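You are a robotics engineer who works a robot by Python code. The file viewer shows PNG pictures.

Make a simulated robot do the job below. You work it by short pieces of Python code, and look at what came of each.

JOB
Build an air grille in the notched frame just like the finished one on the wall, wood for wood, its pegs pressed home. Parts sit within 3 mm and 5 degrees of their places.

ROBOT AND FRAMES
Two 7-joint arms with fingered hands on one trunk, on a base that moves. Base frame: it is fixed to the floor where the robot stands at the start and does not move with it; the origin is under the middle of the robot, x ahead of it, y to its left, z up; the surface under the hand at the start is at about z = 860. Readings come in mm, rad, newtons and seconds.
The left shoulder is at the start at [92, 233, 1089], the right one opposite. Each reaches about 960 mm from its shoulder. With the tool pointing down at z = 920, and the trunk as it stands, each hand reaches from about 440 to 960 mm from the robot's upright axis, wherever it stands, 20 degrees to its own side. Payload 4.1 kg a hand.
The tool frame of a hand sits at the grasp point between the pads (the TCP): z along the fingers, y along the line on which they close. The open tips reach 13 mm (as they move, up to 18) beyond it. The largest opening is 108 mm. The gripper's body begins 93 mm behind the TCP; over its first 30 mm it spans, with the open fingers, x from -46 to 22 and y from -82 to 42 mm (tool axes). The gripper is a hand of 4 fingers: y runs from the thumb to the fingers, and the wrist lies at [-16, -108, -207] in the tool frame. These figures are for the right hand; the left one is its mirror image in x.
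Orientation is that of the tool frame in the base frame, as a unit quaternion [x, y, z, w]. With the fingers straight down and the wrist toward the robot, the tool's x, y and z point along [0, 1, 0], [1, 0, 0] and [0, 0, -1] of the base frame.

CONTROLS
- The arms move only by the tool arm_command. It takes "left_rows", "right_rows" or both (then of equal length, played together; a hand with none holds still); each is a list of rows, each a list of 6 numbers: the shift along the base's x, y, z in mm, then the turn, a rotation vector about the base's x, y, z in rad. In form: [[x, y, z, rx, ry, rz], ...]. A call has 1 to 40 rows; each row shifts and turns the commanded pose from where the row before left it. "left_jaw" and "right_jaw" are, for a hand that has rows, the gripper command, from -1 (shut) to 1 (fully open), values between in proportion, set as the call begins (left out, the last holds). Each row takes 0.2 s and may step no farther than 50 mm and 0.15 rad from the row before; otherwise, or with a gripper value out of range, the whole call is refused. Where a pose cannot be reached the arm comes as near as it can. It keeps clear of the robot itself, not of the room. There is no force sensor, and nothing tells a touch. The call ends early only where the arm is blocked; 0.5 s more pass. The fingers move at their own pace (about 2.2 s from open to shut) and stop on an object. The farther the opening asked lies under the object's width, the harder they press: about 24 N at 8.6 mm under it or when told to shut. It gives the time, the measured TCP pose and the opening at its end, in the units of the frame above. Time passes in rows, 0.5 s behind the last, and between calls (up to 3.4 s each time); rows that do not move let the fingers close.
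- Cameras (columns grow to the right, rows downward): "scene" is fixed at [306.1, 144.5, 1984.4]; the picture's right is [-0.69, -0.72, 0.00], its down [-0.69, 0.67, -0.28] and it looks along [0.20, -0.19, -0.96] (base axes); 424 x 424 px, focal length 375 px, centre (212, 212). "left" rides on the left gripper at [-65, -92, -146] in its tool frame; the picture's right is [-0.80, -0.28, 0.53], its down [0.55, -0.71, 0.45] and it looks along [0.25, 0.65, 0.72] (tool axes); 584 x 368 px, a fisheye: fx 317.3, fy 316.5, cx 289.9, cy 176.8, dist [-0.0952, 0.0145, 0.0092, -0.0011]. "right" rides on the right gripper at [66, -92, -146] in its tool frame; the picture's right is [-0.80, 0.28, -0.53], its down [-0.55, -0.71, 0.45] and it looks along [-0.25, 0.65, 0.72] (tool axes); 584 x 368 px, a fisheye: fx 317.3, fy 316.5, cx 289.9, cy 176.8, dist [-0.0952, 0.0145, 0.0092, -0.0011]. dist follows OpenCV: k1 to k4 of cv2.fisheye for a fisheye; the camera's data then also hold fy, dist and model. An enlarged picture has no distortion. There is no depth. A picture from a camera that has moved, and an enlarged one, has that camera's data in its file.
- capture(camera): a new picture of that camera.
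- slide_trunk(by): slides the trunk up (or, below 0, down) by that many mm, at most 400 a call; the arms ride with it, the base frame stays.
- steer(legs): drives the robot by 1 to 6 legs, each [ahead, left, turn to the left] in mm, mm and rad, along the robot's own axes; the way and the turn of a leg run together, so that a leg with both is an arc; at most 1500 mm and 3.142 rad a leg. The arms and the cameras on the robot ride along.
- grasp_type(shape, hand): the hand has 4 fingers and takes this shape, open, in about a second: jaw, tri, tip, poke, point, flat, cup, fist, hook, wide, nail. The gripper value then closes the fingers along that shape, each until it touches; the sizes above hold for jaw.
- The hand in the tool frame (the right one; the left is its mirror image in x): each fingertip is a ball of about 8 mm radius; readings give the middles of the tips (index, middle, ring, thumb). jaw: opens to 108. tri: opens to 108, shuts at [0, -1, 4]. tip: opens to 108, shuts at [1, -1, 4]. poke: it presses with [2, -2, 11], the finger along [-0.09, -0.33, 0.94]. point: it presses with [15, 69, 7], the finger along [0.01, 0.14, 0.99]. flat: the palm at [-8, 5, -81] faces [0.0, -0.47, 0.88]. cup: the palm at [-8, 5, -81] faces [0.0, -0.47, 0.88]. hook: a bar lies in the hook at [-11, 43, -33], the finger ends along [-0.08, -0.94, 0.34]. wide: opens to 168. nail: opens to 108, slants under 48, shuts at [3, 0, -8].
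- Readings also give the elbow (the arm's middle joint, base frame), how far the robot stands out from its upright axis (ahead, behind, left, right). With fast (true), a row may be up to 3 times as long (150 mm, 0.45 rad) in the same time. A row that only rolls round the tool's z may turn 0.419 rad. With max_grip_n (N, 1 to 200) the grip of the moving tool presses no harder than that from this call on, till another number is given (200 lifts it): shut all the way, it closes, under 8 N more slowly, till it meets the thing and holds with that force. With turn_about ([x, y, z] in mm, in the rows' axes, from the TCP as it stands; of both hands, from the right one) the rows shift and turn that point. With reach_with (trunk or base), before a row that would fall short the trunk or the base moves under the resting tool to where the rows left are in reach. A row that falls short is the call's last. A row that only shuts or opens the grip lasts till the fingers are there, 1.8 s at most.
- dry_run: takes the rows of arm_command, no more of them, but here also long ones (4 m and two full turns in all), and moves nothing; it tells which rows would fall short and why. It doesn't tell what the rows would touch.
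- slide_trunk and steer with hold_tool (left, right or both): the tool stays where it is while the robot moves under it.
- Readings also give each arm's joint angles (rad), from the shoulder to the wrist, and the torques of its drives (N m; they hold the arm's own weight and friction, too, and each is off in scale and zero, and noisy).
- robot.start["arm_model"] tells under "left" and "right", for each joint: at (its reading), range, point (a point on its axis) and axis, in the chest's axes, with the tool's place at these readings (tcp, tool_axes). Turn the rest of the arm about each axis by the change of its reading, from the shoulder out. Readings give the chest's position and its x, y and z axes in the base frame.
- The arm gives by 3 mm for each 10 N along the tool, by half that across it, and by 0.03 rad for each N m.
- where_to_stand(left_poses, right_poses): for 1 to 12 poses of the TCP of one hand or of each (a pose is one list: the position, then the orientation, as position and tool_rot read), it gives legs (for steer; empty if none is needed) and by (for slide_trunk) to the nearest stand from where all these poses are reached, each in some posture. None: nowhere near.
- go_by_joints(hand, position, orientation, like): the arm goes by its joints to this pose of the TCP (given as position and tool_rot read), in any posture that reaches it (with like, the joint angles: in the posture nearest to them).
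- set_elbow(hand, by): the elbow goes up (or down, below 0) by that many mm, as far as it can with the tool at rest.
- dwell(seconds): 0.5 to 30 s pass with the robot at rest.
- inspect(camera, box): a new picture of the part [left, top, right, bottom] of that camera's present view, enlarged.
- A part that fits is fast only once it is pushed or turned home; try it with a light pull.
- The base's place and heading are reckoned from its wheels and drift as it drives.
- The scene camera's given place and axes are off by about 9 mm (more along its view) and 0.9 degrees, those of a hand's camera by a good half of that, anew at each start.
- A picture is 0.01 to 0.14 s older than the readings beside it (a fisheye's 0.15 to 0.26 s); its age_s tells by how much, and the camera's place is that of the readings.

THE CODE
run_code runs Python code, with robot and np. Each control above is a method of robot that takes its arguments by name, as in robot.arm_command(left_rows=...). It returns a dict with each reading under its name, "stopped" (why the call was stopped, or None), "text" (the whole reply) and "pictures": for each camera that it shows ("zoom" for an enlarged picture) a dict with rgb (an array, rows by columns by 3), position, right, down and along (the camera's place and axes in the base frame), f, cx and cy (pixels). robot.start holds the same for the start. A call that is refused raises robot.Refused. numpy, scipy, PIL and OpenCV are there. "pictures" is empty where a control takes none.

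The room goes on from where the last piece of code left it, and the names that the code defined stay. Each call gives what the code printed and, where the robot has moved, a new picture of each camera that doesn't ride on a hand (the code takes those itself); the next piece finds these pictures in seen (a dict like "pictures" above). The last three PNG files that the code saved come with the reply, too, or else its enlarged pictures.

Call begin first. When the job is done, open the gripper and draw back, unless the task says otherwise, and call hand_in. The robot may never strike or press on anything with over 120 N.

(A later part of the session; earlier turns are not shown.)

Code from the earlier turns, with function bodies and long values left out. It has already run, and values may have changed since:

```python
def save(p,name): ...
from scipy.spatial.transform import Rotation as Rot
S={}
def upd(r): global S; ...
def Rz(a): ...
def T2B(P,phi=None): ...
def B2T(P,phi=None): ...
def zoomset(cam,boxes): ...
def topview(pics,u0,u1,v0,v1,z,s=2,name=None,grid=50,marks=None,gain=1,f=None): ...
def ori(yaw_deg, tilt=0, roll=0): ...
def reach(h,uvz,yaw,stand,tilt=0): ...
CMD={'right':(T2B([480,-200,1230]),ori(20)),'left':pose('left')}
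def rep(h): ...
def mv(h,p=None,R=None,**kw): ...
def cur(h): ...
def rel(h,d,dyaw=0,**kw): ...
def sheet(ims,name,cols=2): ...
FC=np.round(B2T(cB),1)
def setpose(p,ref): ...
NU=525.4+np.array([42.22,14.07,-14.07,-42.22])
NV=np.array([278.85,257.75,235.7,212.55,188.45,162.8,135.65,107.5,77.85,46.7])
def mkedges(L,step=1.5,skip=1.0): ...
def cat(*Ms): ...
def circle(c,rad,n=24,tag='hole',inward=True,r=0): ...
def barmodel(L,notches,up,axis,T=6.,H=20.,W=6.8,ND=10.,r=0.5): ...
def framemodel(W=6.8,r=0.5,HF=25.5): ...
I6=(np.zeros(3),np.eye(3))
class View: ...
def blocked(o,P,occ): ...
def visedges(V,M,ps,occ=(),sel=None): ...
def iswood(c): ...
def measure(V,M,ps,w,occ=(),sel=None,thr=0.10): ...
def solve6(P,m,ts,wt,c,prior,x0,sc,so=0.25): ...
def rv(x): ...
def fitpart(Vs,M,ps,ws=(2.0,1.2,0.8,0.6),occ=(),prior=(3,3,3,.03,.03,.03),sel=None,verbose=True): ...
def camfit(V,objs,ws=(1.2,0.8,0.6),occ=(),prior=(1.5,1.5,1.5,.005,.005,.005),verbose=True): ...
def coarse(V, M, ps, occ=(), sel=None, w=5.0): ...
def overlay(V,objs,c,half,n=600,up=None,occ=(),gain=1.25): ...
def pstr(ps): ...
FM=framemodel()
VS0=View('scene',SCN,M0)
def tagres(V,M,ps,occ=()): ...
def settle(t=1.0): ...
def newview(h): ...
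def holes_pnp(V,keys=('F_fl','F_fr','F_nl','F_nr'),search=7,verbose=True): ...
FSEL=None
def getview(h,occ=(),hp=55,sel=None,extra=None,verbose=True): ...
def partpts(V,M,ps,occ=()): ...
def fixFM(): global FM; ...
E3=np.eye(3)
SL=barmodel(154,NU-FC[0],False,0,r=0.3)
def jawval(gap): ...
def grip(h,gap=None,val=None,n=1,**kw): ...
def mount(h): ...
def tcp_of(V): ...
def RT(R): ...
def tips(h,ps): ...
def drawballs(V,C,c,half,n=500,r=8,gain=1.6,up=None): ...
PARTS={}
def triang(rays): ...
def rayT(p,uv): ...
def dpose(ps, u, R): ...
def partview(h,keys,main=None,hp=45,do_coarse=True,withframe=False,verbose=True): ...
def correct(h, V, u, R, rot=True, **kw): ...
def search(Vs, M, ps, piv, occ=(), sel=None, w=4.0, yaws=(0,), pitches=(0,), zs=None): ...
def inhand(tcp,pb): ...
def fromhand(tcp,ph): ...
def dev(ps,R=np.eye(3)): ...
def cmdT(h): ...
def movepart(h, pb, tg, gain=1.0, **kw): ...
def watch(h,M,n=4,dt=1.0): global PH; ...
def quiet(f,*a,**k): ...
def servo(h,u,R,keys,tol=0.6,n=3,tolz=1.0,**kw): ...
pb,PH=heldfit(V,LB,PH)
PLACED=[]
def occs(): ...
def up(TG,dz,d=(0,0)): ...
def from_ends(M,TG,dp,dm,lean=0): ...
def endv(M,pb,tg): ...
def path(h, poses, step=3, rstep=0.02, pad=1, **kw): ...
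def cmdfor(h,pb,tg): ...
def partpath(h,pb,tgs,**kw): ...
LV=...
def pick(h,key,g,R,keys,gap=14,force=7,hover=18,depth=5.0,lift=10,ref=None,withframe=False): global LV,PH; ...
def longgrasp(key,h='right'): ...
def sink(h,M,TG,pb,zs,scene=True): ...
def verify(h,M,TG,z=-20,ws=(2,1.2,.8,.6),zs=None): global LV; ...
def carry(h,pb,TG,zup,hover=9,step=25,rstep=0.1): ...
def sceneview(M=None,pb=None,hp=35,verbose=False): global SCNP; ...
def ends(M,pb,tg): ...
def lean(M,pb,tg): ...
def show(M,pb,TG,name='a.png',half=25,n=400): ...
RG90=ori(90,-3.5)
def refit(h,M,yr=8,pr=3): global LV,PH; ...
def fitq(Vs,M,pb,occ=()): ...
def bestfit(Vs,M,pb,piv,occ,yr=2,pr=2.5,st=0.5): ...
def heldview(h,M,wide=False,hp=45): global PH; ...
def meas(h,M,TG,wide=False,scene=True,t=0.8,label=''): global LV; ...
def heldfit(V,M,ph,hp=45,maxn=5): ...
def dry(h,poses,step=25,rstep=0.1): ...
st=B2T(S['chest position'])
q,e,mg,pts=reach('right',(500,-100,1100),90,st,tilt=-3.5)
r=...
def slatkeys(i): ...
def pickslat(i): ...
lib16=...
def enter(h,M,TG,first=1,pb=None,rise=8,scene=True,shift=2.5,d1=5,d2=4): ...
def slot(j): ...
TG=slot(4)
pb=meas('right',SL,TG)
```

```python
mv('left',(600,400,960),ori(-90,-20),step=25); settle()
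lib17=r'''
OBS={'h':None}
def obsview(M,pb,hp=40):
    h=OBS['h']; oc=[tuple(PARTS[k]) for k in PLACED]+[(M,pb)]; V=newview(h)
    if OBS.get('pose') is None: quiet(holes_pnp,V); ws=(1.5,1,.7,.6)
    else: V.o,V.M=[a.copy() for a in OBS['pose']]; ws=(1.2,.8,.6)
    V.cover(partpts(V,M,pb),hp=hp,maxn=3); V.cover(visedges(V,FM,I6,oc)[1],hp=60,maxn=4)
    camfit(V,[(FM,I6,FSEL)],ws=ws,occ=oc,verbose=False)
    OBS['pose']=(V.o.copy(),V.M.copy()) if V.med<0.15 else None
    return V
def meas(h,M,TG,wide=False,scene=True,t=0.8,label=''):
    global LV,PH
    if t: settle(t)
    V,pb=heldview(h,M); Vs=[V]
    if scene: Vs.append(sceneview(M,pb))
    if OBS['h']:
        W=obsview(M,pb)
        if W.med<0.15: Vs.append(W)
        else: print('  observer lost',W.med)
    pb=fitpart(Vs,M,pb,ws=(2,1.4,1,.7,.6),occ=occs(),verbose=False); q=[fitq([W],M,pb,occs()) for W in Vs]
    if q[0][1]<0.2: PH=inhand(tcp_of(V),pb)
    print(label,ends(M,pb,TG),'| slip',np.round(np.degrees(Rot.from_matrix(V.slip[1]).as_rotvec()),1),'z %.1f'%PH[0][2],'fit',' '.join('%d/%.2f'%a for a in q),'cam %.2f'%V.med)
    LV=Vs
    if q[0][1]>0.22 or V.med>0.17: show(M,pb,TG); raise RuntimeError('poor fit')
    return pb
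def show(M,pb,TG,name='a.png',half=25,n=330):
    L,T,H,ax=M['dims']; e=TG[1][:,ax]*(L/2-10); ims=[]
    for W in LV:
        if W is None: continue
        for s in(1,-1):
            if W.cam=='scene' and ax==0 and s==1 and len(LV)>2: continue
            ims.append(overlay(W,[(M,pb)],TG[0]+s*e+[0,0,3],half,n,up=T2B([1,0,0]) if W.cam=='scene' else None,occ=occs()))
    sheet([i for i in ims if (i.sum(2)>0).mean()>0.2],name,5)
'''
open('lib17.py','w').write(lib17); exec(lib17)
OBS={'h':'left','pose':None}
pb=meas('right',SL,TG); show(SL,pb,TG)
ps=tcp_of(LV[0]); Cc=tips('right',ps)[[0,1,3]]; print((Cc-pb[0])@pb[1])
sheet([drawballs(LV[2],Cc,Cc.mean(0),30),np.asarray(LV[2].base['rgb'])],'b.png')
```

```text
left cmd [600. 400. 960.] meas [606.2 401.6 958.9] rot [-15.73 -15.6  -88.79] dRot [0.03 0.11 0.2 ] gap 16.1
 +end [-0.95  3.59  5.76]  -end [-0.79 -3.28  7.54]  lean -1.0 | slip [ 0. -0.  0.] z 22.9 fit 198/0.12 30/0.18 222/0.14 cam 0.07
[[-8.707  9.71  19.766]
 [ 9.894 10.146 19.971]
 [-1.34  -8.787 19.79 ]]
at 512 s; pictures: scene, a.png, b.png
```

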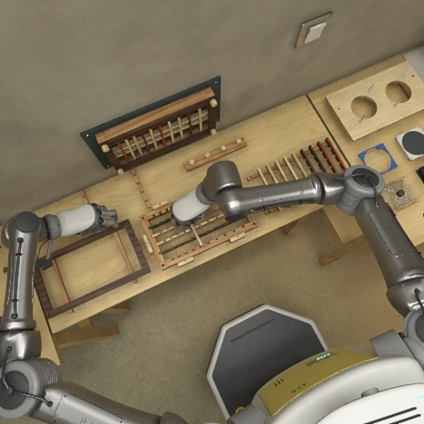

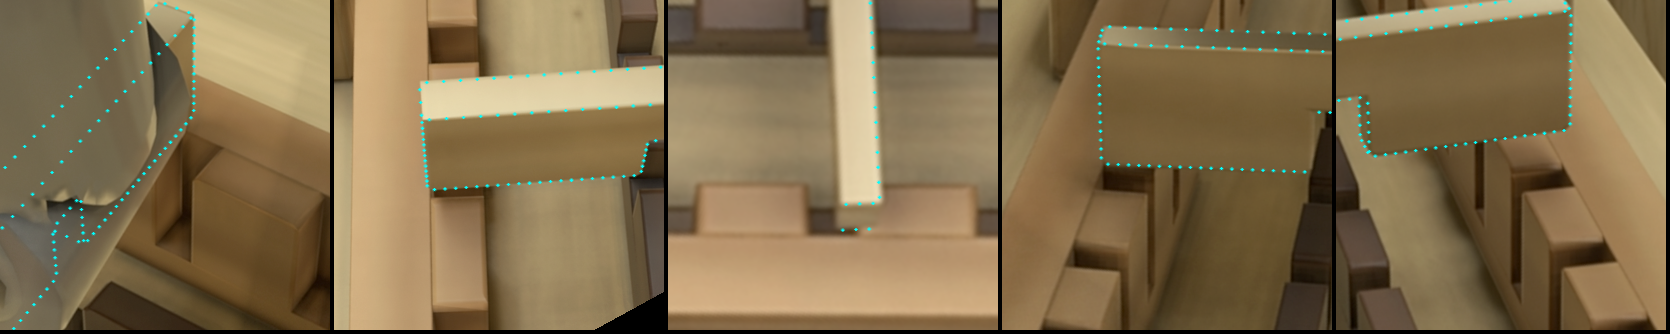

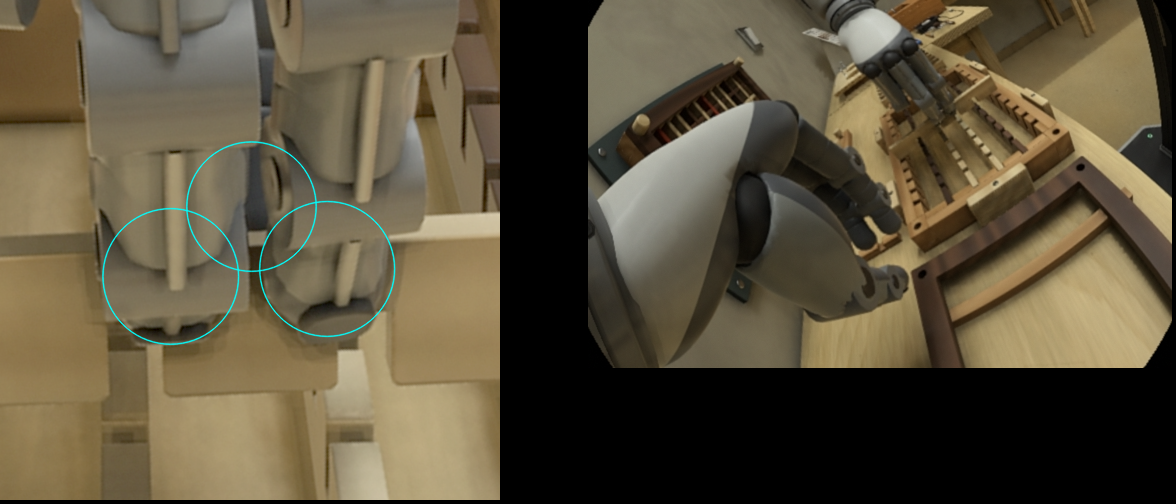

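```python
pb=enter('right',SL,TG,first=-1,pb=pb,rise=5,shift=1.6,d1=4,d2=4); show(SL,pb,TG)
```

```text
aim +end [ 0.94 -0.59  8.73]  -end [ 1.02 -0.15  3.6 ]  lean -0.0 | slip [ 0.1  0.3 -0.1] z 22.8 fit 192/0.10 35/0.17 226/0.15 cam 0.09
in1 +end [ 1.65 -0.87  1.  ]  -end [ 1.68 -0.39 -1.71]  lean 0.4 | slip [-0.5  1.5  0.3] z 22.9 fit 159/0.12 30/0.22 225/0.14 cam 0.09
slide +end [0.08 0.7  3.41]  -end [ 0.36 -0.24 -5.8 ]  lean -0.5 | slip [ 0.4  0.  -0.9] z 23.0 fit 165/0.14 34/0.20 204/0.14 cam 0.09
slide +end [-0.49  0.72  2.27]  -end [-0.36  0.45 -3.9 ]  lean 0.1 | slip [ 0.   0.8 -0.4] z 22.8 fit 178/0.14 37/0.16 231/0.15 cam 0.09
in2 +end [-0.5  -0.51 -2.84]  -end [-0.48 -0.18 -5.28]  lean 0.0 | slip [-0.4  0.  -0.4] z 22.9 fit 172/0.11 30/0.21 181/0.13 cam 0.07
at 522 s; pictures: scene, a.png
```

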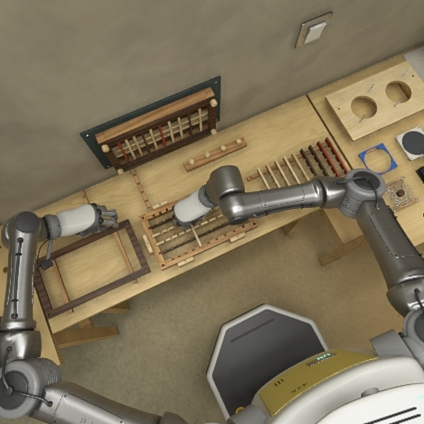

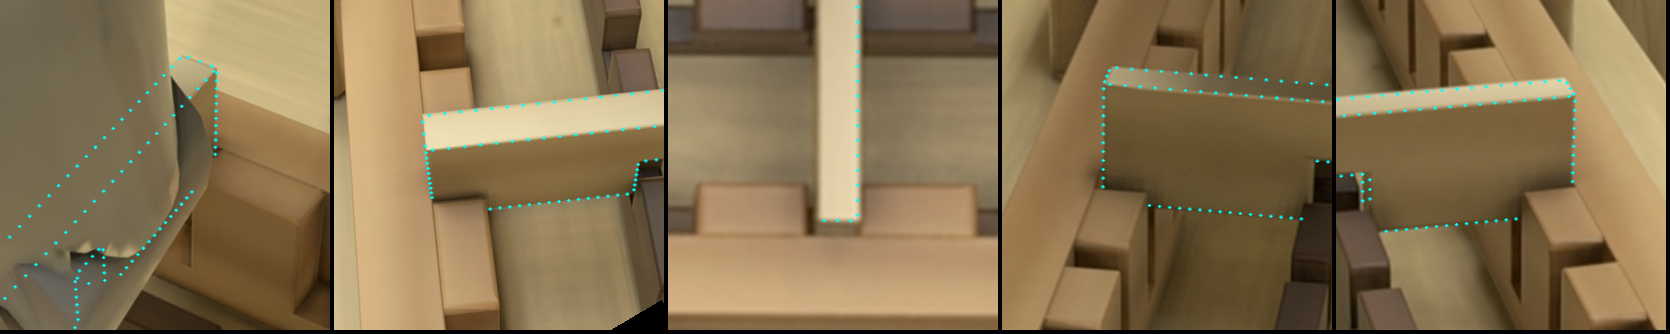

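```python
lib18=r'''
def verify(h,M,TG,pb=None,t=0.8):
    global LV
    if t: settle(t)
    p0=up(TG,-15); oc=[tuple(PARTS[k]) for k in PLACED]
    V=getview(h,occ=oc+[(M,p0)],sel=FSEL,extra=partpts(newview(h),M,p0),verbose=False); Vs=[V,sceneview(M,p0)]
    if OBS['h']: Vs.append(obsview(M,p0))
    LV=Vs; best=None; oc=occs()
    cands=[from_ends(M,TG,(0,0,a),(0,0,b)) for a in np.arange(-20,-3,2.) for b in np.arange(-20,-3,2.)]
    sc=[]
    for c in cands:
        o=[measure(W,M,c,1.2,oc,(M['tag']=='top')) for W in Vs if W.cam!='scene']; sc.append(sum(len(a[0]) for a in o))
    for i in np.argsort(sc)[::-1][:4]:
        p=fitpart(Vs,M,cands[i],ws=(1.5,1,.7,.6),occ=oc,prior=(.5,.5,2,.02,.02,.005),verbose=False); q=fitq(Vs,M,p,oc)
        if best is None or q[0]>best[1][0]: best=(p,q)
    print('  rests:',ends(M,best[0],TG),best[1]); return best[0]
'''
open('lib18.py','w').write(lib18); exec(lib18)
pb=sink('right',SL,TG,pb,[-8,-11])
grip('right',13,n=3); rel('right',(0,0,20),step=6)
pb=verify('right',SL,TG); show(SL,pb,TG)
```

```text
sink +end [ 0.14 -0.14 -8.94]  -end [ 0.15  0.38 -7.55]  lean -0.0 | slip [-0.1  1.5 -0.4] z 22.9 fit 138/0.11 34/0.12 162/0.16 cam 0.07
sink +end [  0.43  -0.69 -10.62]  -end [ 0.43 -0.24 -9.29]  lean 0.1 | slip [-0.2  0.5  0.1] z 22.4 fit 125/0.12 32/0.21 155/0.13 cam 0.06
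right gap 14.3 [[8.3, 15.0, 4.1], [-9.0, 14.3, 3.9], [-27.0, -7.2, -60.6], [0.4, -14.4, 2.6]]
right cmd [525.  190.3 918.6] meas [525.  189.3 918.8] rot [ 1.68 -1.98 85.13] dRot [-0.02  0.36  0.2 ] gap 14.4
  rests: +end [ -0.11  -0.01 -16.  ]  -end [ 0.03  0.08 -9.41]  lean 1.5 (330, 0.121582861045704)
at 528 s; pictures: scene, a.png
```

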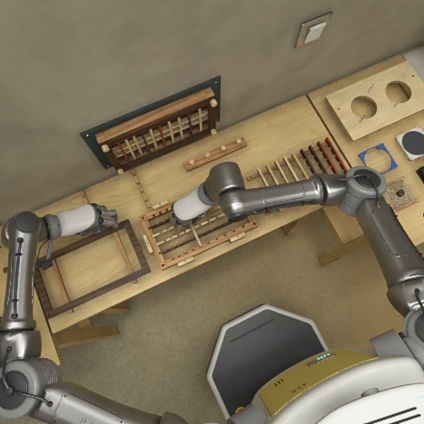

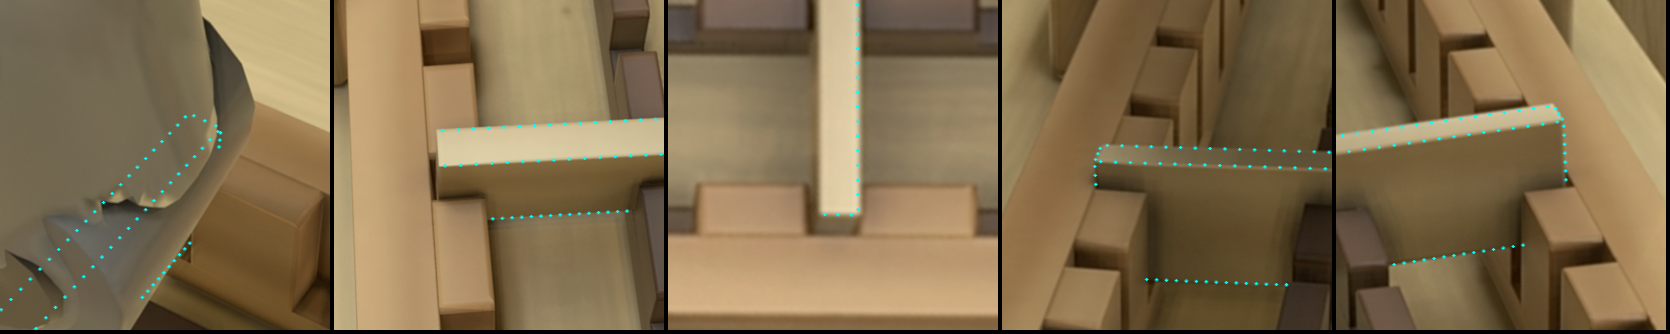

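```python
lib19=r'''
def tippoint(h):
    T=np.array(S[h+'_fingertips']); return (T[0]+T[1])/2+[0,1.3,8.0]
def handview(h,extra=()):
    oc=[tuple(PARTS[k]) for k in PLACED]+list(extra)
    V=newview(h); quiet(holes_pnp,V); V.cover(visedges(V,FM,I6,oc)[1],hp=55,maxn=6)
    if len(V.obs)<2: V.o=V.o-coarse(V,FM,I6,oc,FSEL,w=3)
    camfit(V,[(FM,I6,FSEL)],ws=(1.5,1,.7,.6),occ=oc,verbose=False)
    if V.med>0.16: raise RuntimeError('camera lost')
    return V
def tipat(h,V,off=None):
    t,R=tcp_of(V); return t+R@(tippoint(h) if off is None else off)
def press(h,uv,ztop,zend,R,extra=(),off=None,step=2.0,back=True):
    o=tippoint(h) if off is None else off
    P=np.array([uv[0],uv[1],ztop+4.]); quiet(mv,h,P-RT(R)@o+[0,0,2],R,step=10)
    for i in range(3):
        settle(0.7); V=handview(h,extra); d=tipat(h,V,off)-P
        if np.abs(d[:2]).max()<0.9: break
        quiet(rel,h,-d,step=4,pad=1); d=np.zeros(3)
    z0=P[2]+d[2]; quiet(rel,h,(-d[0]*.5,-d[1]*.5,zend-z0),step=step,pad=2); settle(0.5)
    V=handview(h,extra); print('  tip at',np.round(tipat(h,V,off)-[uv[0],uv[1],886],1),'asked z %.1f'%(zend-886),S[h+'_fingertips'][:2])
    if back: quiet(rel,h,(0,0,ztop+8-zend),step=6)
    return V
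'''
open('lib19.py','w').write(lib19); exec(lib19)
V=press('right',(503,NV[4]),896,887,RG90,extra=[(SL,pb)])
pb=verify('right',SL,TG); show(SL,pb,TG)
```

```text
tip at [-0.5 -1.4  0.8] asked z 1.0 [[8.3, 15.0, 4.1], [-10.2, 13.7, 4.1]]
  rests: +end [ -0.09  -0.59 -19.78]  -end [ -0.09  -0.51 -19.78]  lean -0.8 (281, 0.12727337823861337)
at 535 s; pictures: scene, a.png
```

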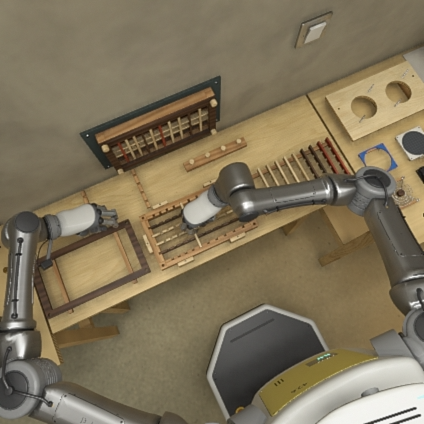

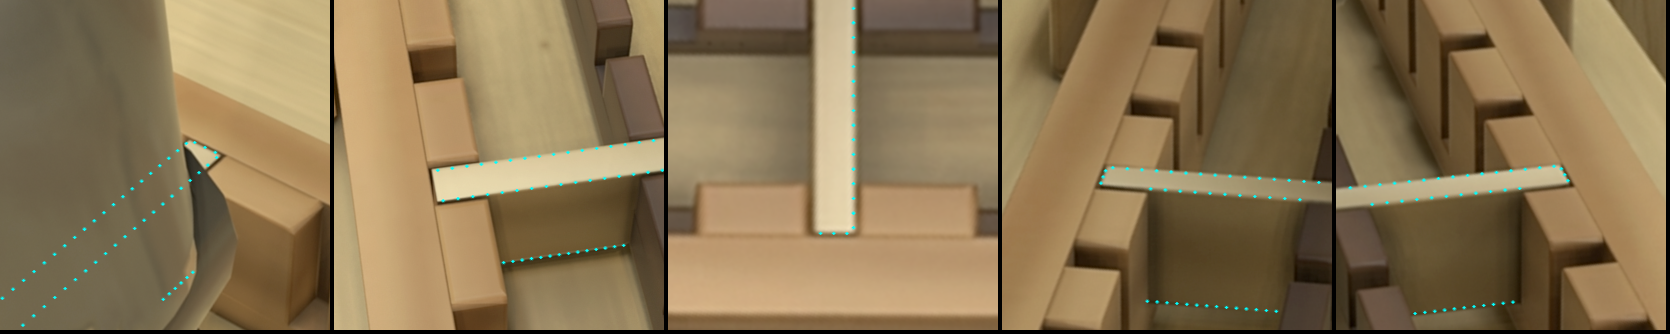

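```python
PARTS['S0'][1]=up(slot(4),-20); PLACED.append('S0')
mv('left',(600,420,960),ori(-90,-20),step=25); OBS['pose']=None
lib20=r'''
def pickslat(i,depth=5.5):
    k='S%d'%i; pb=PARTS[k][1]; g=pb[0]+[-0.3,0.3,20]
    c=cur('right'); quiet(mv,'right',[c[0],c[1],max(c[2],935)],step=15); quiet(mv,'right',[g[0],g[1],935],RG90,step=35)
    return pick('right',k,g,RG90,slatkeys(i),gap=13,depth=depth,lift=16)
def seat(key,j,pb):
    TG=slot(j)
    zmin=-(PH[0][2]-4-8.3); pb=sink('right',SL,TG,pb,[max(zmin,-10)])
    grip('right',13,n=3); quiet(rel,'right',(0,0,20),step=6)
    pb=verify('right',SL,TG)
    for i in range(3):
        a,b=endv(SL,pb,TG)
        if max(a[2],b[2])<-19.2: break
        du=np.clip((a[2]-b[2])*5,-28,28); top=886+20+max(a[2],b[2])
        press('right',(FC[0]+du,NV[j]),top,885.5,RG90,extra=[(SL,pb)]); pb=verify('right',SL,TG)
    a,b=endv(SL,pb,TG); show(SL,pb,TG)
    if max(a[2],b[2])>-19.2: raise RuntimeError('not seated')
    PARTS[key][1]=up(TG,-20); PLACED.append(key); return pb
def doslat(i,j):
    global pb,TG
    pb=pickslat(i); TG=slot(j); carry('right',pb,TG,915,hover=10)
    pb=enter('right',SL,TG,first=-1,rise=5,shift=1.6,d1=4,d2=4)
    pb=seat('S%d'%i,j,pb); print('done',i,j,S['right_joint angles'])
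'''
open('lib20.py','w').write(lib20); exec(lib20)
doslat(1,9)
```

```text
left cmd [600. 420. 960.] meas [604.5 423.8 957.6] rot [-15.9  -15.63 -88.55] dRot [-0.11  0.25  0.41] gap 16.1
right gap 14.2 [[8.3, 15.0, 4.1], [-10.3, 14.4, 3.8], [-26.8, -8.2, -59.5], [0.4, -14.4, 2.6]]
  servo err [ 3.06 -0.31 -2.92] [0.37 0.15 0.04] n 788 med 0.08
  servo err [-0.67 -0.37  0.27] [ 0.17 -0.3   0.02] n 805 med 0.08
  servo err [-0.67 -0.25  1.41] [-0.33 -0.05  0.03] n 790 med 0.09
  servo err [0.59 0.47 0.22] [ 0.11 -0.17  0.05] n 794 med 0.09
right gap 2.7 [[10.3, 8.3, 4.1], [-9.3, 7.9, 4.5], [-27.4, -8.5, -66.3], [1.0, -10.4, 3.4]]
  fit (190, 0.07055387895860633)
  in hand [ 0.9 -2.2 18.5] change [ 0.52 -0.26 -0.08] rot [-1.12  1.53  0.78] gap 2.8
start +end [ 1.13 -0.74  8.91]  -end [ 1.13 -0.68  9.17]  lean -0.0 | slip [0.2 0.2 0.1] z 18.8 fit 197/0.10 110/0.10 195/0.12 cam 0.10
aim +end [1.26 0.08 7.87]  -end [1.32 0.02 3.47]  lean -0.0 | slip [-0.   0.3 -0.1] z 18.8 fit 195/0.11 108/0.11 201/0.12 cam 0.09
in1 +end [1.6  0.43 0.09]  -end [ 1.6   0.66 -0.76]  lean 0.2 | slip [-0.5  2.   0. ] z 18.6 fit 189/0.13 110/0.10 192/0.12 cam 0.09
aim +end [1.24 0.58 8.3 ]  -end [1.45 0.09 0.29]  lean -0.5 | slip [ 0.7 -0.8 -0.6] z 18.7 fit 194/0.11 107/0.10 225/0.11 cam 0.09
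aim +end [1.37 0.62 7.58]  -end [1.47 0.34 2.05]  lean -0.2 | slip [ 0.   0.3 -0.2] z 18.7 fit 191/0.13 104/0.10 214/0.12 cam 0.09
in1 +end [ 2.93 -0.01  2.64]  -end [ 3.    0.16 -2.19]  lean 0.3 | slip [ 0.   0.6 -0.3] z 18.8 fit 185/0.14 104/0.11 183/0.11 cam 0.09
slide +end [-0.63 -1.23  3.55]  -end [-0.49  0.12 -2.85]  lean -0.3 | slip [0.1 0.4 0.2] z 18.8 fit 184/0.13 110/0.11 204/0.10 cam 0.08
in2 +end [-0.49 -0.35 -2.1 ]  -end [-0.43  0.38 -6.61]  lean -0.6 | slip [ 0.5 -1.1 -0. ] z 18.9 fit 174/0.13 109/0.10 190/0.12 cam 0.08
sink +end [-0.6  -0.8  -7.64]  -end [-0.59  0.15 -6.16]  lean 0.6 | slip [-0.7  0.4  0.4] z 18.8 fit 175/0.09 104/0.11 179/0.11 cam 0.08
right gap 11.5 [[9.8, 15.1, 4.9], [-9.2, 13.6, 4.0], [-27.4, -5.9, -67.6], [0.2, -13.7, 2.7]]
  rests: +end [  0.06  -0.64 -19.76]  -end [  0.06  -0.1  -19.96]  lean -0.7 (375, 0.11427165450892121)
done 1 9 [0.892, 0.794, -0.862, 1.911, 1.527, -1.126, -0.499]
at 573 s; pictures: scene, a.png
```

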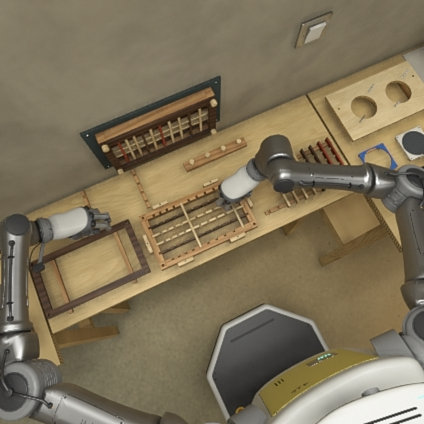

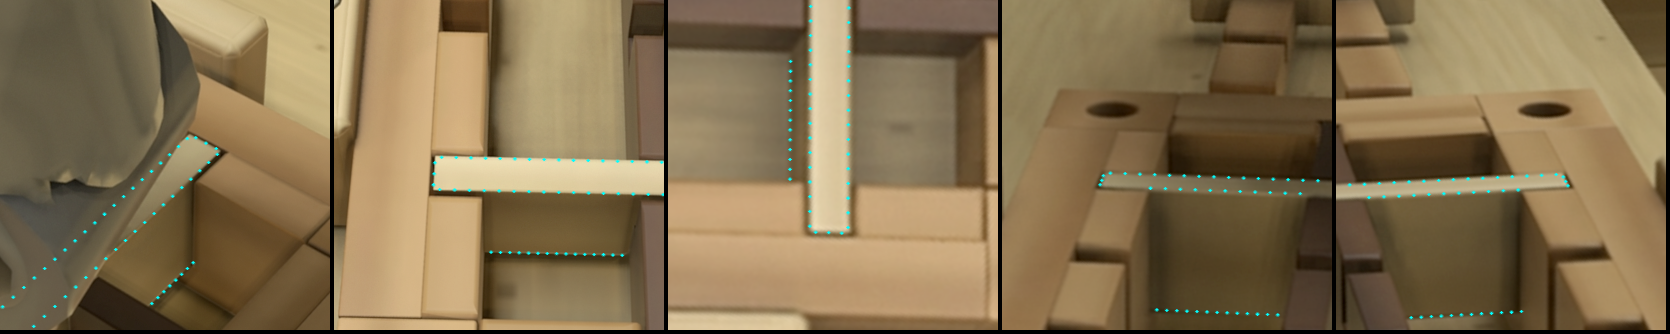

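```python
doslat(2,7)
doslat(3,6)
```

```text
right gap 12.2 [[8.5, 14.5, 5.1], [-9.2, 13.6, 4.0], [-26.8, -7.7, -59.7], [-0.4, -16.0, 3.1]]
  servo err [ 2.97 -1.08 -1.97] [ 0.23 -0.3  -0.19] n 822 med 0.08
  servo err [0.32 0.15 0.87] [0.42 0.22 0.32] n 799 med 0.08
  servo err [-0.77  0.56 -0.06] [-0.27  0.18 -0.15] n 780 med 0.09
right gap 0.0 [[9.1, 8.0, 4.9], [-9.8, 8.2, 4.5], [-28.5, -6.2, -68.3], [1.0, -9.8, 3.3]]
  fit (204, 0.06795954244619876)
  in hand [-1.  -2.1 18.5] change [ 0.11 -0.22  0.12] rot [-0.86  0.48 -0.52] gap 0.0
start +end [-0.66 -0.69  9.44]  -end [-0.65 -2.36  8.17]  lean -0.4 | slip [ 0.2  0.1 -0.3] z 18.6 fit 206/0.10 12/0.33 216/0.13 cam 0.08
aim +end [1.16 0.24 8.02]  -end [1.24 0.36 3.12]  lean 0.6 | slip [-0.8  0.4 -0.3] z 18.7 fit 198/0.11 71/0.11 192/0.13 cam 0.08
in1 +end [1.13 1.69 1.79]  -end [ 1.18  0.23 -1.82]  lean -0.6 | slip [ 1.1  0.7 -0.5] z 18.6 fit 197/0.10 20/0.26 206/0.17 cam 0.09
slide +end [-0.56  0.45  2.68]  -end [-0.4   0.02 -4.37]  lean 0.2 | slip [-0.4  0.3 -0.3] z 18.6 fit 188/0.10 34/0.21 188/0.18 cam 0.09
in2 +end [-0.52 -0.68 -4.11]  -end [-0.52 -0.41 -4.13]  lean -0.1 | slip [-0.   0.2 -0.3] z 18.5 fit 182/0.10 15/0.27 169/0.17 cam 0.08
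sink +end [-0.24 -0.21 -5.97]  -end [-0.24  0.36 -5.97]  lean -0.7 | slip [ 0.8  0.8 -0.3] z 18.4 fit 164/0.12 22/0.25 181/0.19 cam 0.09
right gap 11.5 [[10.0, 13.9, 3.6], [-8.7, 13.7, 3.7], [-26.7, -6.8, -60.6], [0.2, -15.2, 4.4]]
  rests: +end [  0.14  -0.73 -20.15]  -end [  0.14  -0.34 -19.76]  lean -0.6 (328, 0.1459558959473074)
done 2 7 [0.925, 0.663, -0.899, 1.895, 1.37, -1.136, -0.321]
right gap 11.5 [[10.0, 13.9, 3.6], [-8.7, 13.7, 3.7], [-26.7, -6.8, -60.6], [0.2, -15.2, 4.4]]
  servo err [ 1.82 -2.17 -0.28] [ 0.35 -0.17 -0.13] n 819 med 0.10
  servo err [ 0.12  0.26 -0.01] [-0.09  0.15 -0.1 ] n 808 med 0.08
  servo err [-0.11 -0.67 -1.22] [-0.08 -0.02  0.25] n 774 med 0.13
  servo err [0.28 0.46 0.16] [ 0.04 -0.04  0.19] n 786 med 0.10
right gap 1.0 [[10.0, 8.4, 3.9], [-9.3, 8.3, 3.9], [-27.3, -6.2, -69.7], [1.5, -10.5, 3.1]]
  fit (199, 0.0493766457583662)
  in hand [-0.1 -1.8 18.1] change [-0.07  0.09 -0.53] rot [ 0.1  -0.28  0.32] gap 1.2
start +end [-1.77  1.03  7.76]  -end [-1.76 -0.73  7.64]  lean 1.4 | slip [-1.3  0.3 -0.6] z 18.3 fit 202/0.10 36/0.15 224/0.13 cam 0.09
aim +end [2.48 0.33 7.12]  -end [ 2.5  -1.3   4.61]  lean -1.7 | slip [ 1.9  1.3 -0.6] z 18.2 fit 201/0.10 39/0.12 233/0.14 cam 0.08
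aim +end [ 0.78 -1.08  8.97]  -end [ 0.91 -0.05  2.97]  lean 0.2 | slip [-0.4 -0.2  0.2] z 18.1 fit 212/0.11 36/0.18 219/0.12 cam 0.08
in1 +end [1.05 2.12 0.43]  -end [ 1.07  0.05 -1.34]  lean -0.2 | slip [ 0.3  1.8 -0.7] z 18.0 fit 202/0.10 35/0.18 198/0.12 cam 0.08
slide +end [-0.5  -0.61  4.41]  -end [-0.13  0.49 -6.18]  lean 0.1 | slip [-0.3 -1.  -0.1] z 18.0 fit 186/0.10 39/0.09 198/0.14 cam 0.08
in2 +end [-0.1   0.4  -4.15]  -end [-0.1  -0.31 -3.13]  lean 0.3 | slip [-0.3  0.9 -0.4] z 18.1 fit 170/0.11 36/0.13 179/0.12 cam 0.08
sink +end [-0.44 -0.57 -4.53]  -end [-0.41  0.55 -6.96]  lean -0.2 | slip [ 0.1 -0.4 -0.1] z 18.1 fit 174/0.10 13/0.29 174/0.13 cam 0.09
right gap 11.5 [[10.9, 13.7, 3.7], [-8.8, 13.9, 5.0], [-26.9, -7.6, -59.8], [0.2, -14.7, 3.5]]
  rests: +end [  0.18  -0.68 -19.83]  -end [  0.18   0.17 -19.83]  lean -0.8 (341, 0.1048759762184567)
done 3 6 [0.927, 0.599, -0.89, 1.868, 1.342, -1.147, -0.318]
at 643 s; pictures: scene, a.png
```

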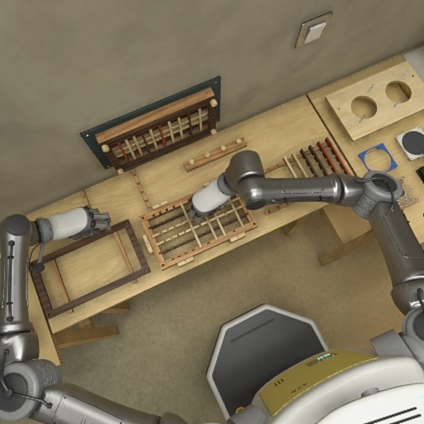

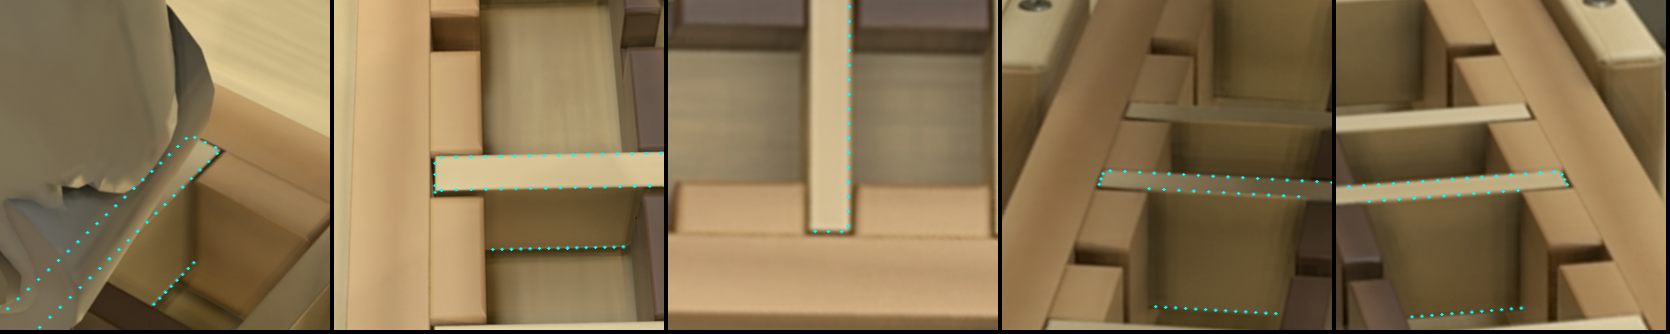

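```python
doslat(4,2)
doslat(5,1)
```

```text
right gap 11.5 [[10.9, 13.7, 3.7], [-8.8, 13.9, 5.0], [-26.9, -7.6, -59.8], [0.2, -14.7, 3.5]]
  servo err [ 2.47 -2.7   0.26] [ 0.36 -0.05  0.33] n 819 med 0.15
  servo err [ 0.29 -0.05 -0.6 ] [ 0.39 -0.02 -0.17] n 813 med 0.13
  servo err [-0.69 -0.34  1.04] [-0.16  0.3  -0.15] n 799 med 0.15
  servo err [-0.39  0.1  -0.88] [-0.31 -0.13  0.35] n 804 med 0.15
right gap 1.2 [[9.1, 8.5, 4.4], [-9.0, 7.4, 3.9], [-27.3, -5.7, -69.1], [1.7, -10.0, 3.6]]
  fit (204, 0.06387838774887258)
  in hand [-0.5 -1.4 17. ] change [ 0.16  0.01 -0.53] rot [-1.49  1.06  1.44] gap 1.9
start +end [0.28 0.7  8.92]  -end [ 0.32 -2.56  8.06]  lean -0.1 | slip [ 0.3  0.4 -1.5] z 16.7 fit 190/0.11 42/0.13 228/0.15 cam 0.08
aim +end [0.33 0.83 5.15]  -end [ 0.34 -1.2   5.48]  lean -2.0 | slip [ 1.2  2.2 -0.8] z 16.5 fit 181/0.12 37/0.10 104/0.24 cam 0.08
aim +end [ 1.77 -0.13  9.45]  -end [2.06 1.54 0.11]  lean 0.8 | slip [-0.6 -1.3  0.2] z 16.7 fit 203/0.11 41/0.05 211/0.15 cam 0.08
aim +end [ 2.54 -1.23  8.72]  -end [ 2.63 -1.32  3.4 ]  lean -0.4 | slip [ 0.7  0.1 -0. ] z 16.7 fit 199/0.11 41/0.13 218/0.16 cam 0.08
aim +end [1.88 0.96 8.51]  -end [1.97 0.58 3.2 ]  lean 0.7 | slip [-1.   0.2 -0.1] z 16.9 fit 198/0.11 42/0.11 194/0.11 cam 0.08
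in1 +end [ 0.7  -0.46 -1.05]  -end [ 0.72 -1.95  0.32]  lean -1.9 | slip [ 2.1  2.6 -0.6] z 16.9 fit 186/0.11 39/0.17 202/0.11 cam 0.08
aim +end [1.17 0.09 8.27]  -end [1.3  1.86 2.28]  lean 0.4 | slip [-0.1 -0.2  0.6] z 16.8 fit 183/0.11 68/0.15 184/0.15 cam 0.09
aim +end [1.33 0.18 7.62]  -end [1.42 0.08 2.32]  lean 0.9 | slip [-1.   0.3 -0.2] z 17.0 fit 195/0.11 43/0.09 202/0.14 cam 0.08
in1 +end [1.31 0.42 2.93]  -end [ 1.39  0.59 -1.92]  lean 0.3 | slip [-0.4  0.5 -0.3] z 17.3 fit 185/0.11 43/0.05 209/0.15 cam 0.08
slide +end [0.21 0.03 1.2 ]  -end [ 0.26 -1.62 -2.35]  lean 0.2 | slip [-0.5  1.2 -0.6] z 15.8 fit 166/0.09 10/0.12 111/0.24 cam 0.08
in2 +end [-0.61  0.59 -3.72]  -end [-0.6  -0.94 -3.1 ]  lean 0.5 | slip [-0.5  0.3 -0.4] z 16.1 fit 163/0.09 7/0.63 108/0.23 cam 0.09
sink +end [ 0.09 -0.38 -3.21]  -end [ 0.09 -1.1  -3.53]  lean -2.8 | slip [ 2.2  0.  -0.5] z 16.4 fit 153/0.11 6/0.62 108/0.19 cam 0.08
right gap 12.6 [[10.3, 15.4, 4.6], [-9.1, 12.9, 5.1], [-27.1, -4.4, -70.7], [0.2, -15.1, 3.3]]
  rests: +end [  0.08   0.01 -19.88]  -end [  0.08  -0.15 -19.86]  lean -0.8 (321, 0.12707414073541273)
done 4 2 [1.002, 0.38, -0.967, 1.759, 1.141, -1.15, -0.209]
right gap 12.6 [[10.6, 14.9, 4.8], [-8.6, 14.0, 4.9], [-27.1, -8.3, -60.7], [0.2, -15.1, 3.3]]
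  servo err [ 2.35 -3.57 -2.12] [ 0.57 -0.08 -0.19] n 804 med 0.10
  servo err [-0.42 -0.1   1.24] [0.2  0.23 0.3 ] n 783 med 0.10
  servo err [ 0.53  0.75 -0.17] [-0.06 -0.12 -0.21] n 813 med 0.10
right gap 1.4 [[10.0, 8.6, 4.4], [-9.3, 8.2, 3.3], [-26.7, -7.1, -68.8], [0.7, -9.9, 2.7]]
  fit (197, 0.054687920140179744)
  in hand [ 0.6 -1.8 18. ] change [ 0.35  0.34 -0.24] rot [0.04 1.01 0.82] gap 1.5
start +end [-2.87 -0.48  9.59]  -end [-2.87 -1.4   9.92]  lean 0.7 | slip [-0.9 -0.  -0.1] z 17.6 fit 196/0.12 38/0.17 231/0.13 cam 0.08
aim +end [ 2.51 -0.55  8.96]  -end [ 2.73 -0.03  0.69]  lean -1.0 | slip [ 1.3 -1.3  0.6] z 17.9 fit 192/0.11 39/0.18 236/0.15 cam 0.08
in1 +end [1.16 1.63 1.1 ]  -end [ 1.19 -0.55 -1.03]  lean 0.2 | slip [ 0.2  1.7 -1.1] z 17.4 fit 188/0.11 29/0.21 219/0.13 cam 0.08
slide +end [-0.45 -0.93  3.83]  -end [-0.13 -0.25 -6.15]  lean -0.7 | slip [ 1.  -1.3  0.1] z 17.8 fit 181/0.12 36/0.12 220/0.15 cam 0.08
in2 +end [-0.52 -0.13 -2.36]  -end [-0.51  0.1  -4.65]  lean -0.3 | slip [ 0.2 -0.4 -0.2] z 17.3 fit 178/0.10 35/0.18 184/0.13 cam 0.07
sink +end [-0.52  0.02 -5.67]  -end [-0.52  0.82 -5.95]  lean 0.9 | slip [-0.6  0.  -0.2] z 17.9 fit 165/0.09 37/0.07 167/0.14 cam 0.09
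right gap 11.8 [[10.7, 14.1, 4.7], [-9.2, 14.1, 4.7], [-26.8, -7.6, -62.6], [0.0, -15.5, 4.6]]
  rests: +end [ -0.16  -0.36 -19.98]  -end [ -0.16  -0.12 -19.81]  lean -0.6 (350, 0.11887480395131476)
done 5 1 [1.04, 0.33, -0.937, 1.651, 1.267, -1.152, -0.255]
at 728 s; pictures: scene, a.png
```

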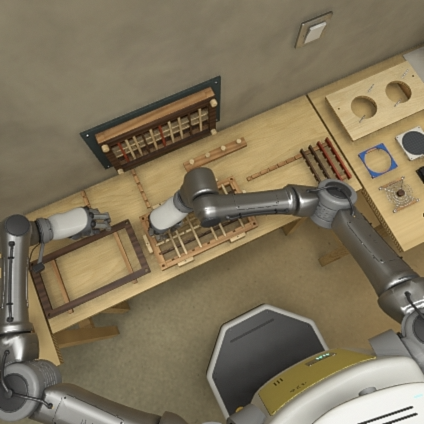

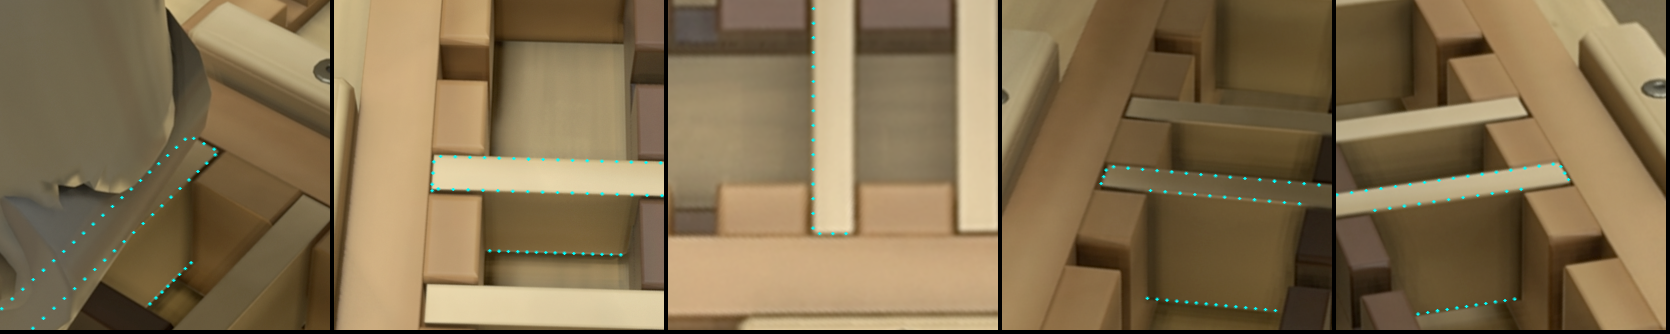

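```python
doslat(6,8)
doslat(7,3)
```

```text
right gap 11.4 [[9.1, 13.7, 5.3], [-9.2, 14.1, 4.7], [-26.8, -8.0, -60.8], [0.0, -15.5, 4.6]]
  servo err [ 1.63 -4.88 -2.23] [ 0.34 -0.19 -0.13] n 831 med 0.08
  servo err [0.49 1.17 0.46] [-0.14  0.11 -0.09] n 790 med 0.08
  servo err [ 0.31 -0.11  0.64] [-0.12  0.14 -0.11] n 810 med 0.08
right gap 0.1 [[9.3, 8.4, 4.4], [-10.0, 8.0, 3.9], [-26.5, -6.6, -65.9], [0.8, -10.1, 4.0]]
  fit (102, 0.0978850304268187)
  in hand [-0.7 -1.3 16.5] change [-0.65  0.02 -2.58] rot [-3.94  0.57 -0.17] gap 0.0
start +end [ 0.32 -6.17 11.46]  -end [ 0.33 -4.58 11.94]  lean -8.5 | slip [ 3.9  2.1 -0.7] z 16.5 fit 73/0.25 6/0.43 97/0.04 cam 0.09
Traceback (most recent call last):
  File "code81", line 2, in <module>
    doslat(6,8)
    ~~~~~~^^^^^
RuntimeError: poor fit
at 749 s; pictures: scene, a.png
```

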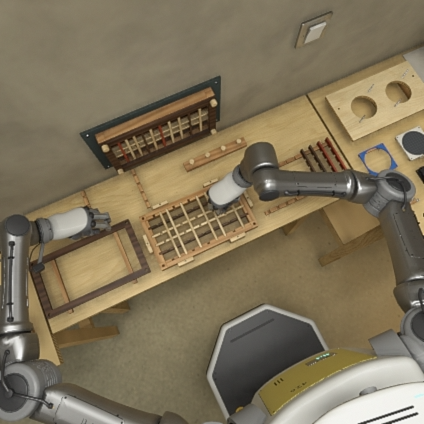

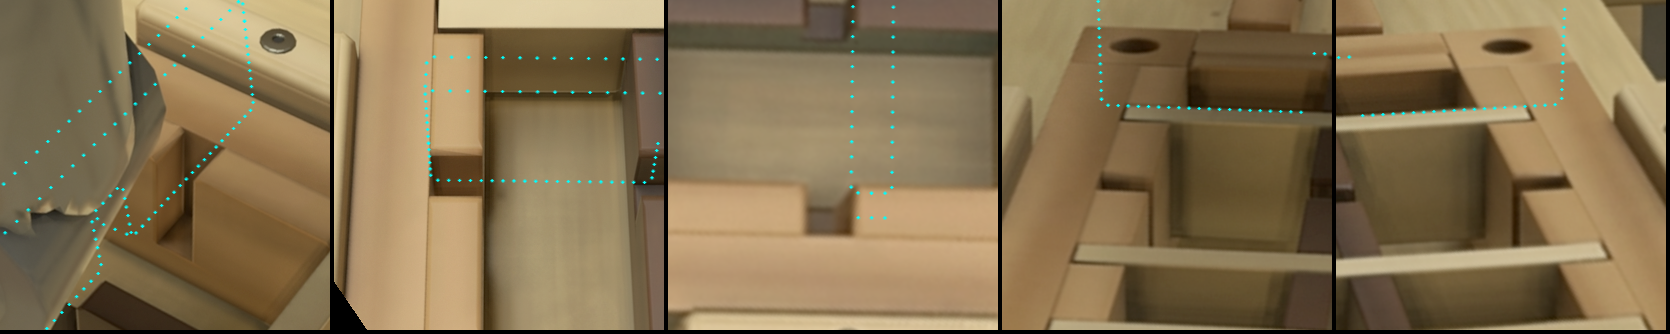

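```python
print(S['right_finger_gap'],S['right_fingertips'])
rel('right',(0,0,30),step=10); grip('right',13,n=3)
Mr=[setpose(p,VS0.pic()) for p in zoomset('scene',[[290,125,361,196],[250,140,321,211]])]
topview(Mr,430,620,-360,-160,884,5,'a.png',grid=20)
VV_=View('scene',VS0.pic(),Mr)
for k in('S6','S7','S8','S9'):
    p_=fitpart([VV_],SL,PARTS[k][1],ws=(2,1.5,1,.7,.6),prior=(3,3,.2,.05,.002,.03)); print(k,pstr(p_))
```

```text
0.0 [[9.8, 6.0, 3.9], [-9.6, 5.5, 3.1], [-26.9, -4.5, -70.6], [2.1, -2.9, 2.5]]
right cmd [524.4  79.3 942.3] meas [524.5  78.7 941.9] rot [-1.33  0.33 90.04] dRot [-0.08 -0.1   0.05] gap 0.0
right gap 12.8 [[9.8, 14.8, 4.6], [-10.5, 13.7, 4.3], [-26.7, -7.3, -59.7], [-1.0, -15.3, 3.1]]
  fit n [145] med 0.069 sd [0.12 0.16 0.2  0.31 0.11 0.14]
S6 [ 524.61 -236.99  863.99] rot [ 0.42  0.03 -0.07]
  fit n [163] med 0.064 sd [0.11 0.14 0.2  0.28 0.11 0.11]
S7 [ 525.42 -267.9   863.98] rot [ 0.15  0.04 -0.03]
  fit n [204] med 0.099 sd [0.1  0.13 0.2  0.27 0.11 0.1 ]
S8 [ 525.4  -299.08  863.98] rot [ 0.14  0.04 -0.03]
  fit n [215] med 0.081 sd [0.09 0.12 0.2  0.25 0.11 0.09]
S9 [ 525.43 -330.24  863.97] rot [ 0.08  0.05 -0.06]
at 752 s; pictures: scene, a.png
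```

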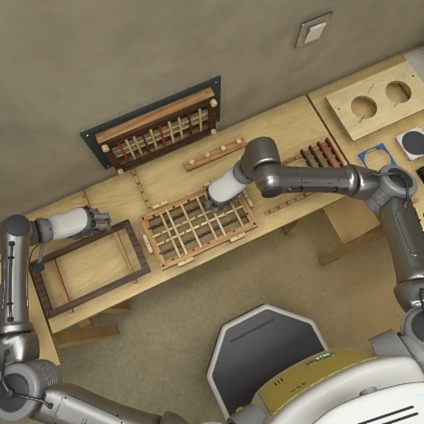

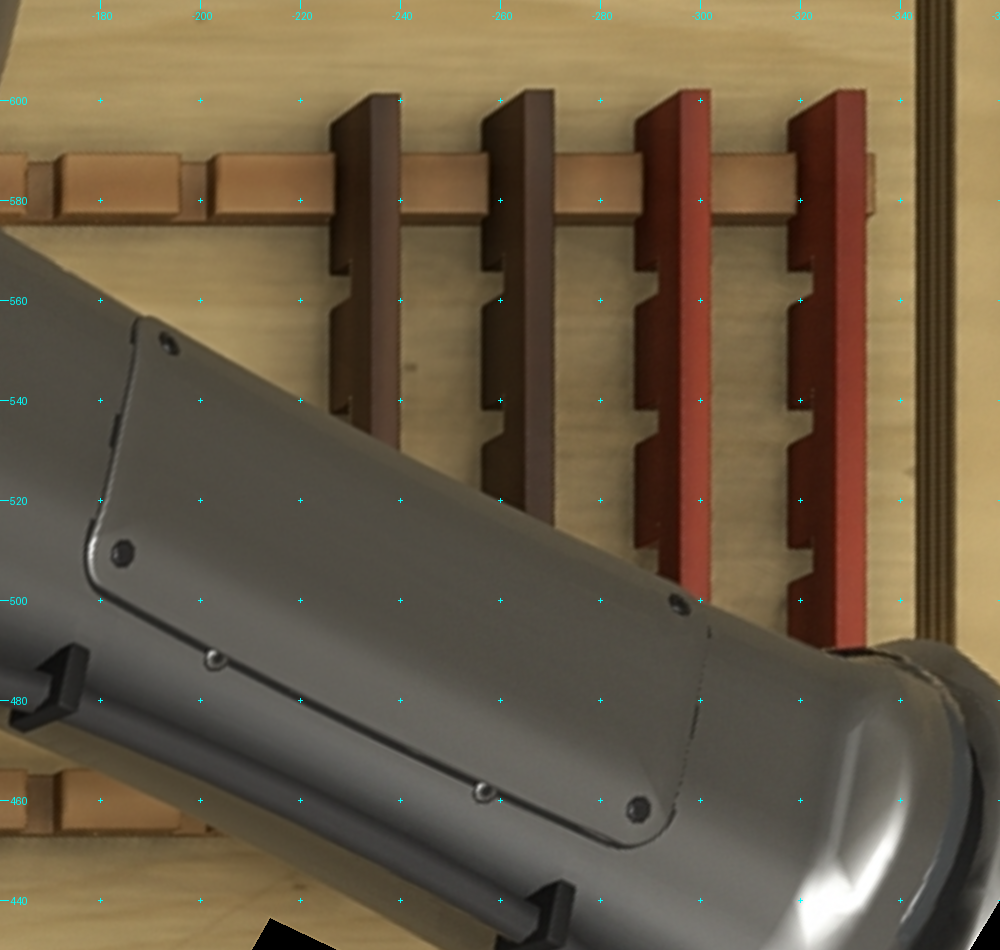

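```python
PARTS['S6'][1]=(np.array([524.7,-237.0,864.]),E3)
pb=pickslat(6,depth=6.2); print(dev(pb))
sheet([overlay(LV[0],[(SL,pb)],pb[0]+d,45,n=400) for d in[(-40,0,10),(50,0,10)]],'b.png')
```

```text
right gap 12.7 [[9.8, 14.8, 4.6], [-10.5, 13.7, 4.3], [-26.7, -7.3, -59.7], [-1.0, -15.3, 3.1]]
  servo err [-0.42 -1.77 -1.4 ] [ 0.29 -0.36 -0.06] n 805 med 0.07
  servo err [ 0.49 -0.34  0.29] [-0.14 -0.06 -0.01] n 815 med 0.08
  servo err [ 1.32 -1.01  0.98] [ 0.2   0.19 -0.03] n 811 med 0.08
  servo err [ 0.25  0.09 -0.02] [0.2  0.26 0.01] n 809 med 0.07
right gap 3.1 [[9.7, 9.2, 3.1], [-10.5, 9.1, 4.9], [-27.1, -6.5, -66.5], [1.5, -9.4, 1.7]]
  fit (207, 0.05702608865036038)
  in hand [-0.  -1.3 17.5] change [ 0.08  0.21 -0.22] rot [0.44 0.18 0.06] gap 3.1
[ 524.34 -234.62  883.63] rot [-0.81 -0.07  0.01]
at 766 s; pictures: scene, b.png
```

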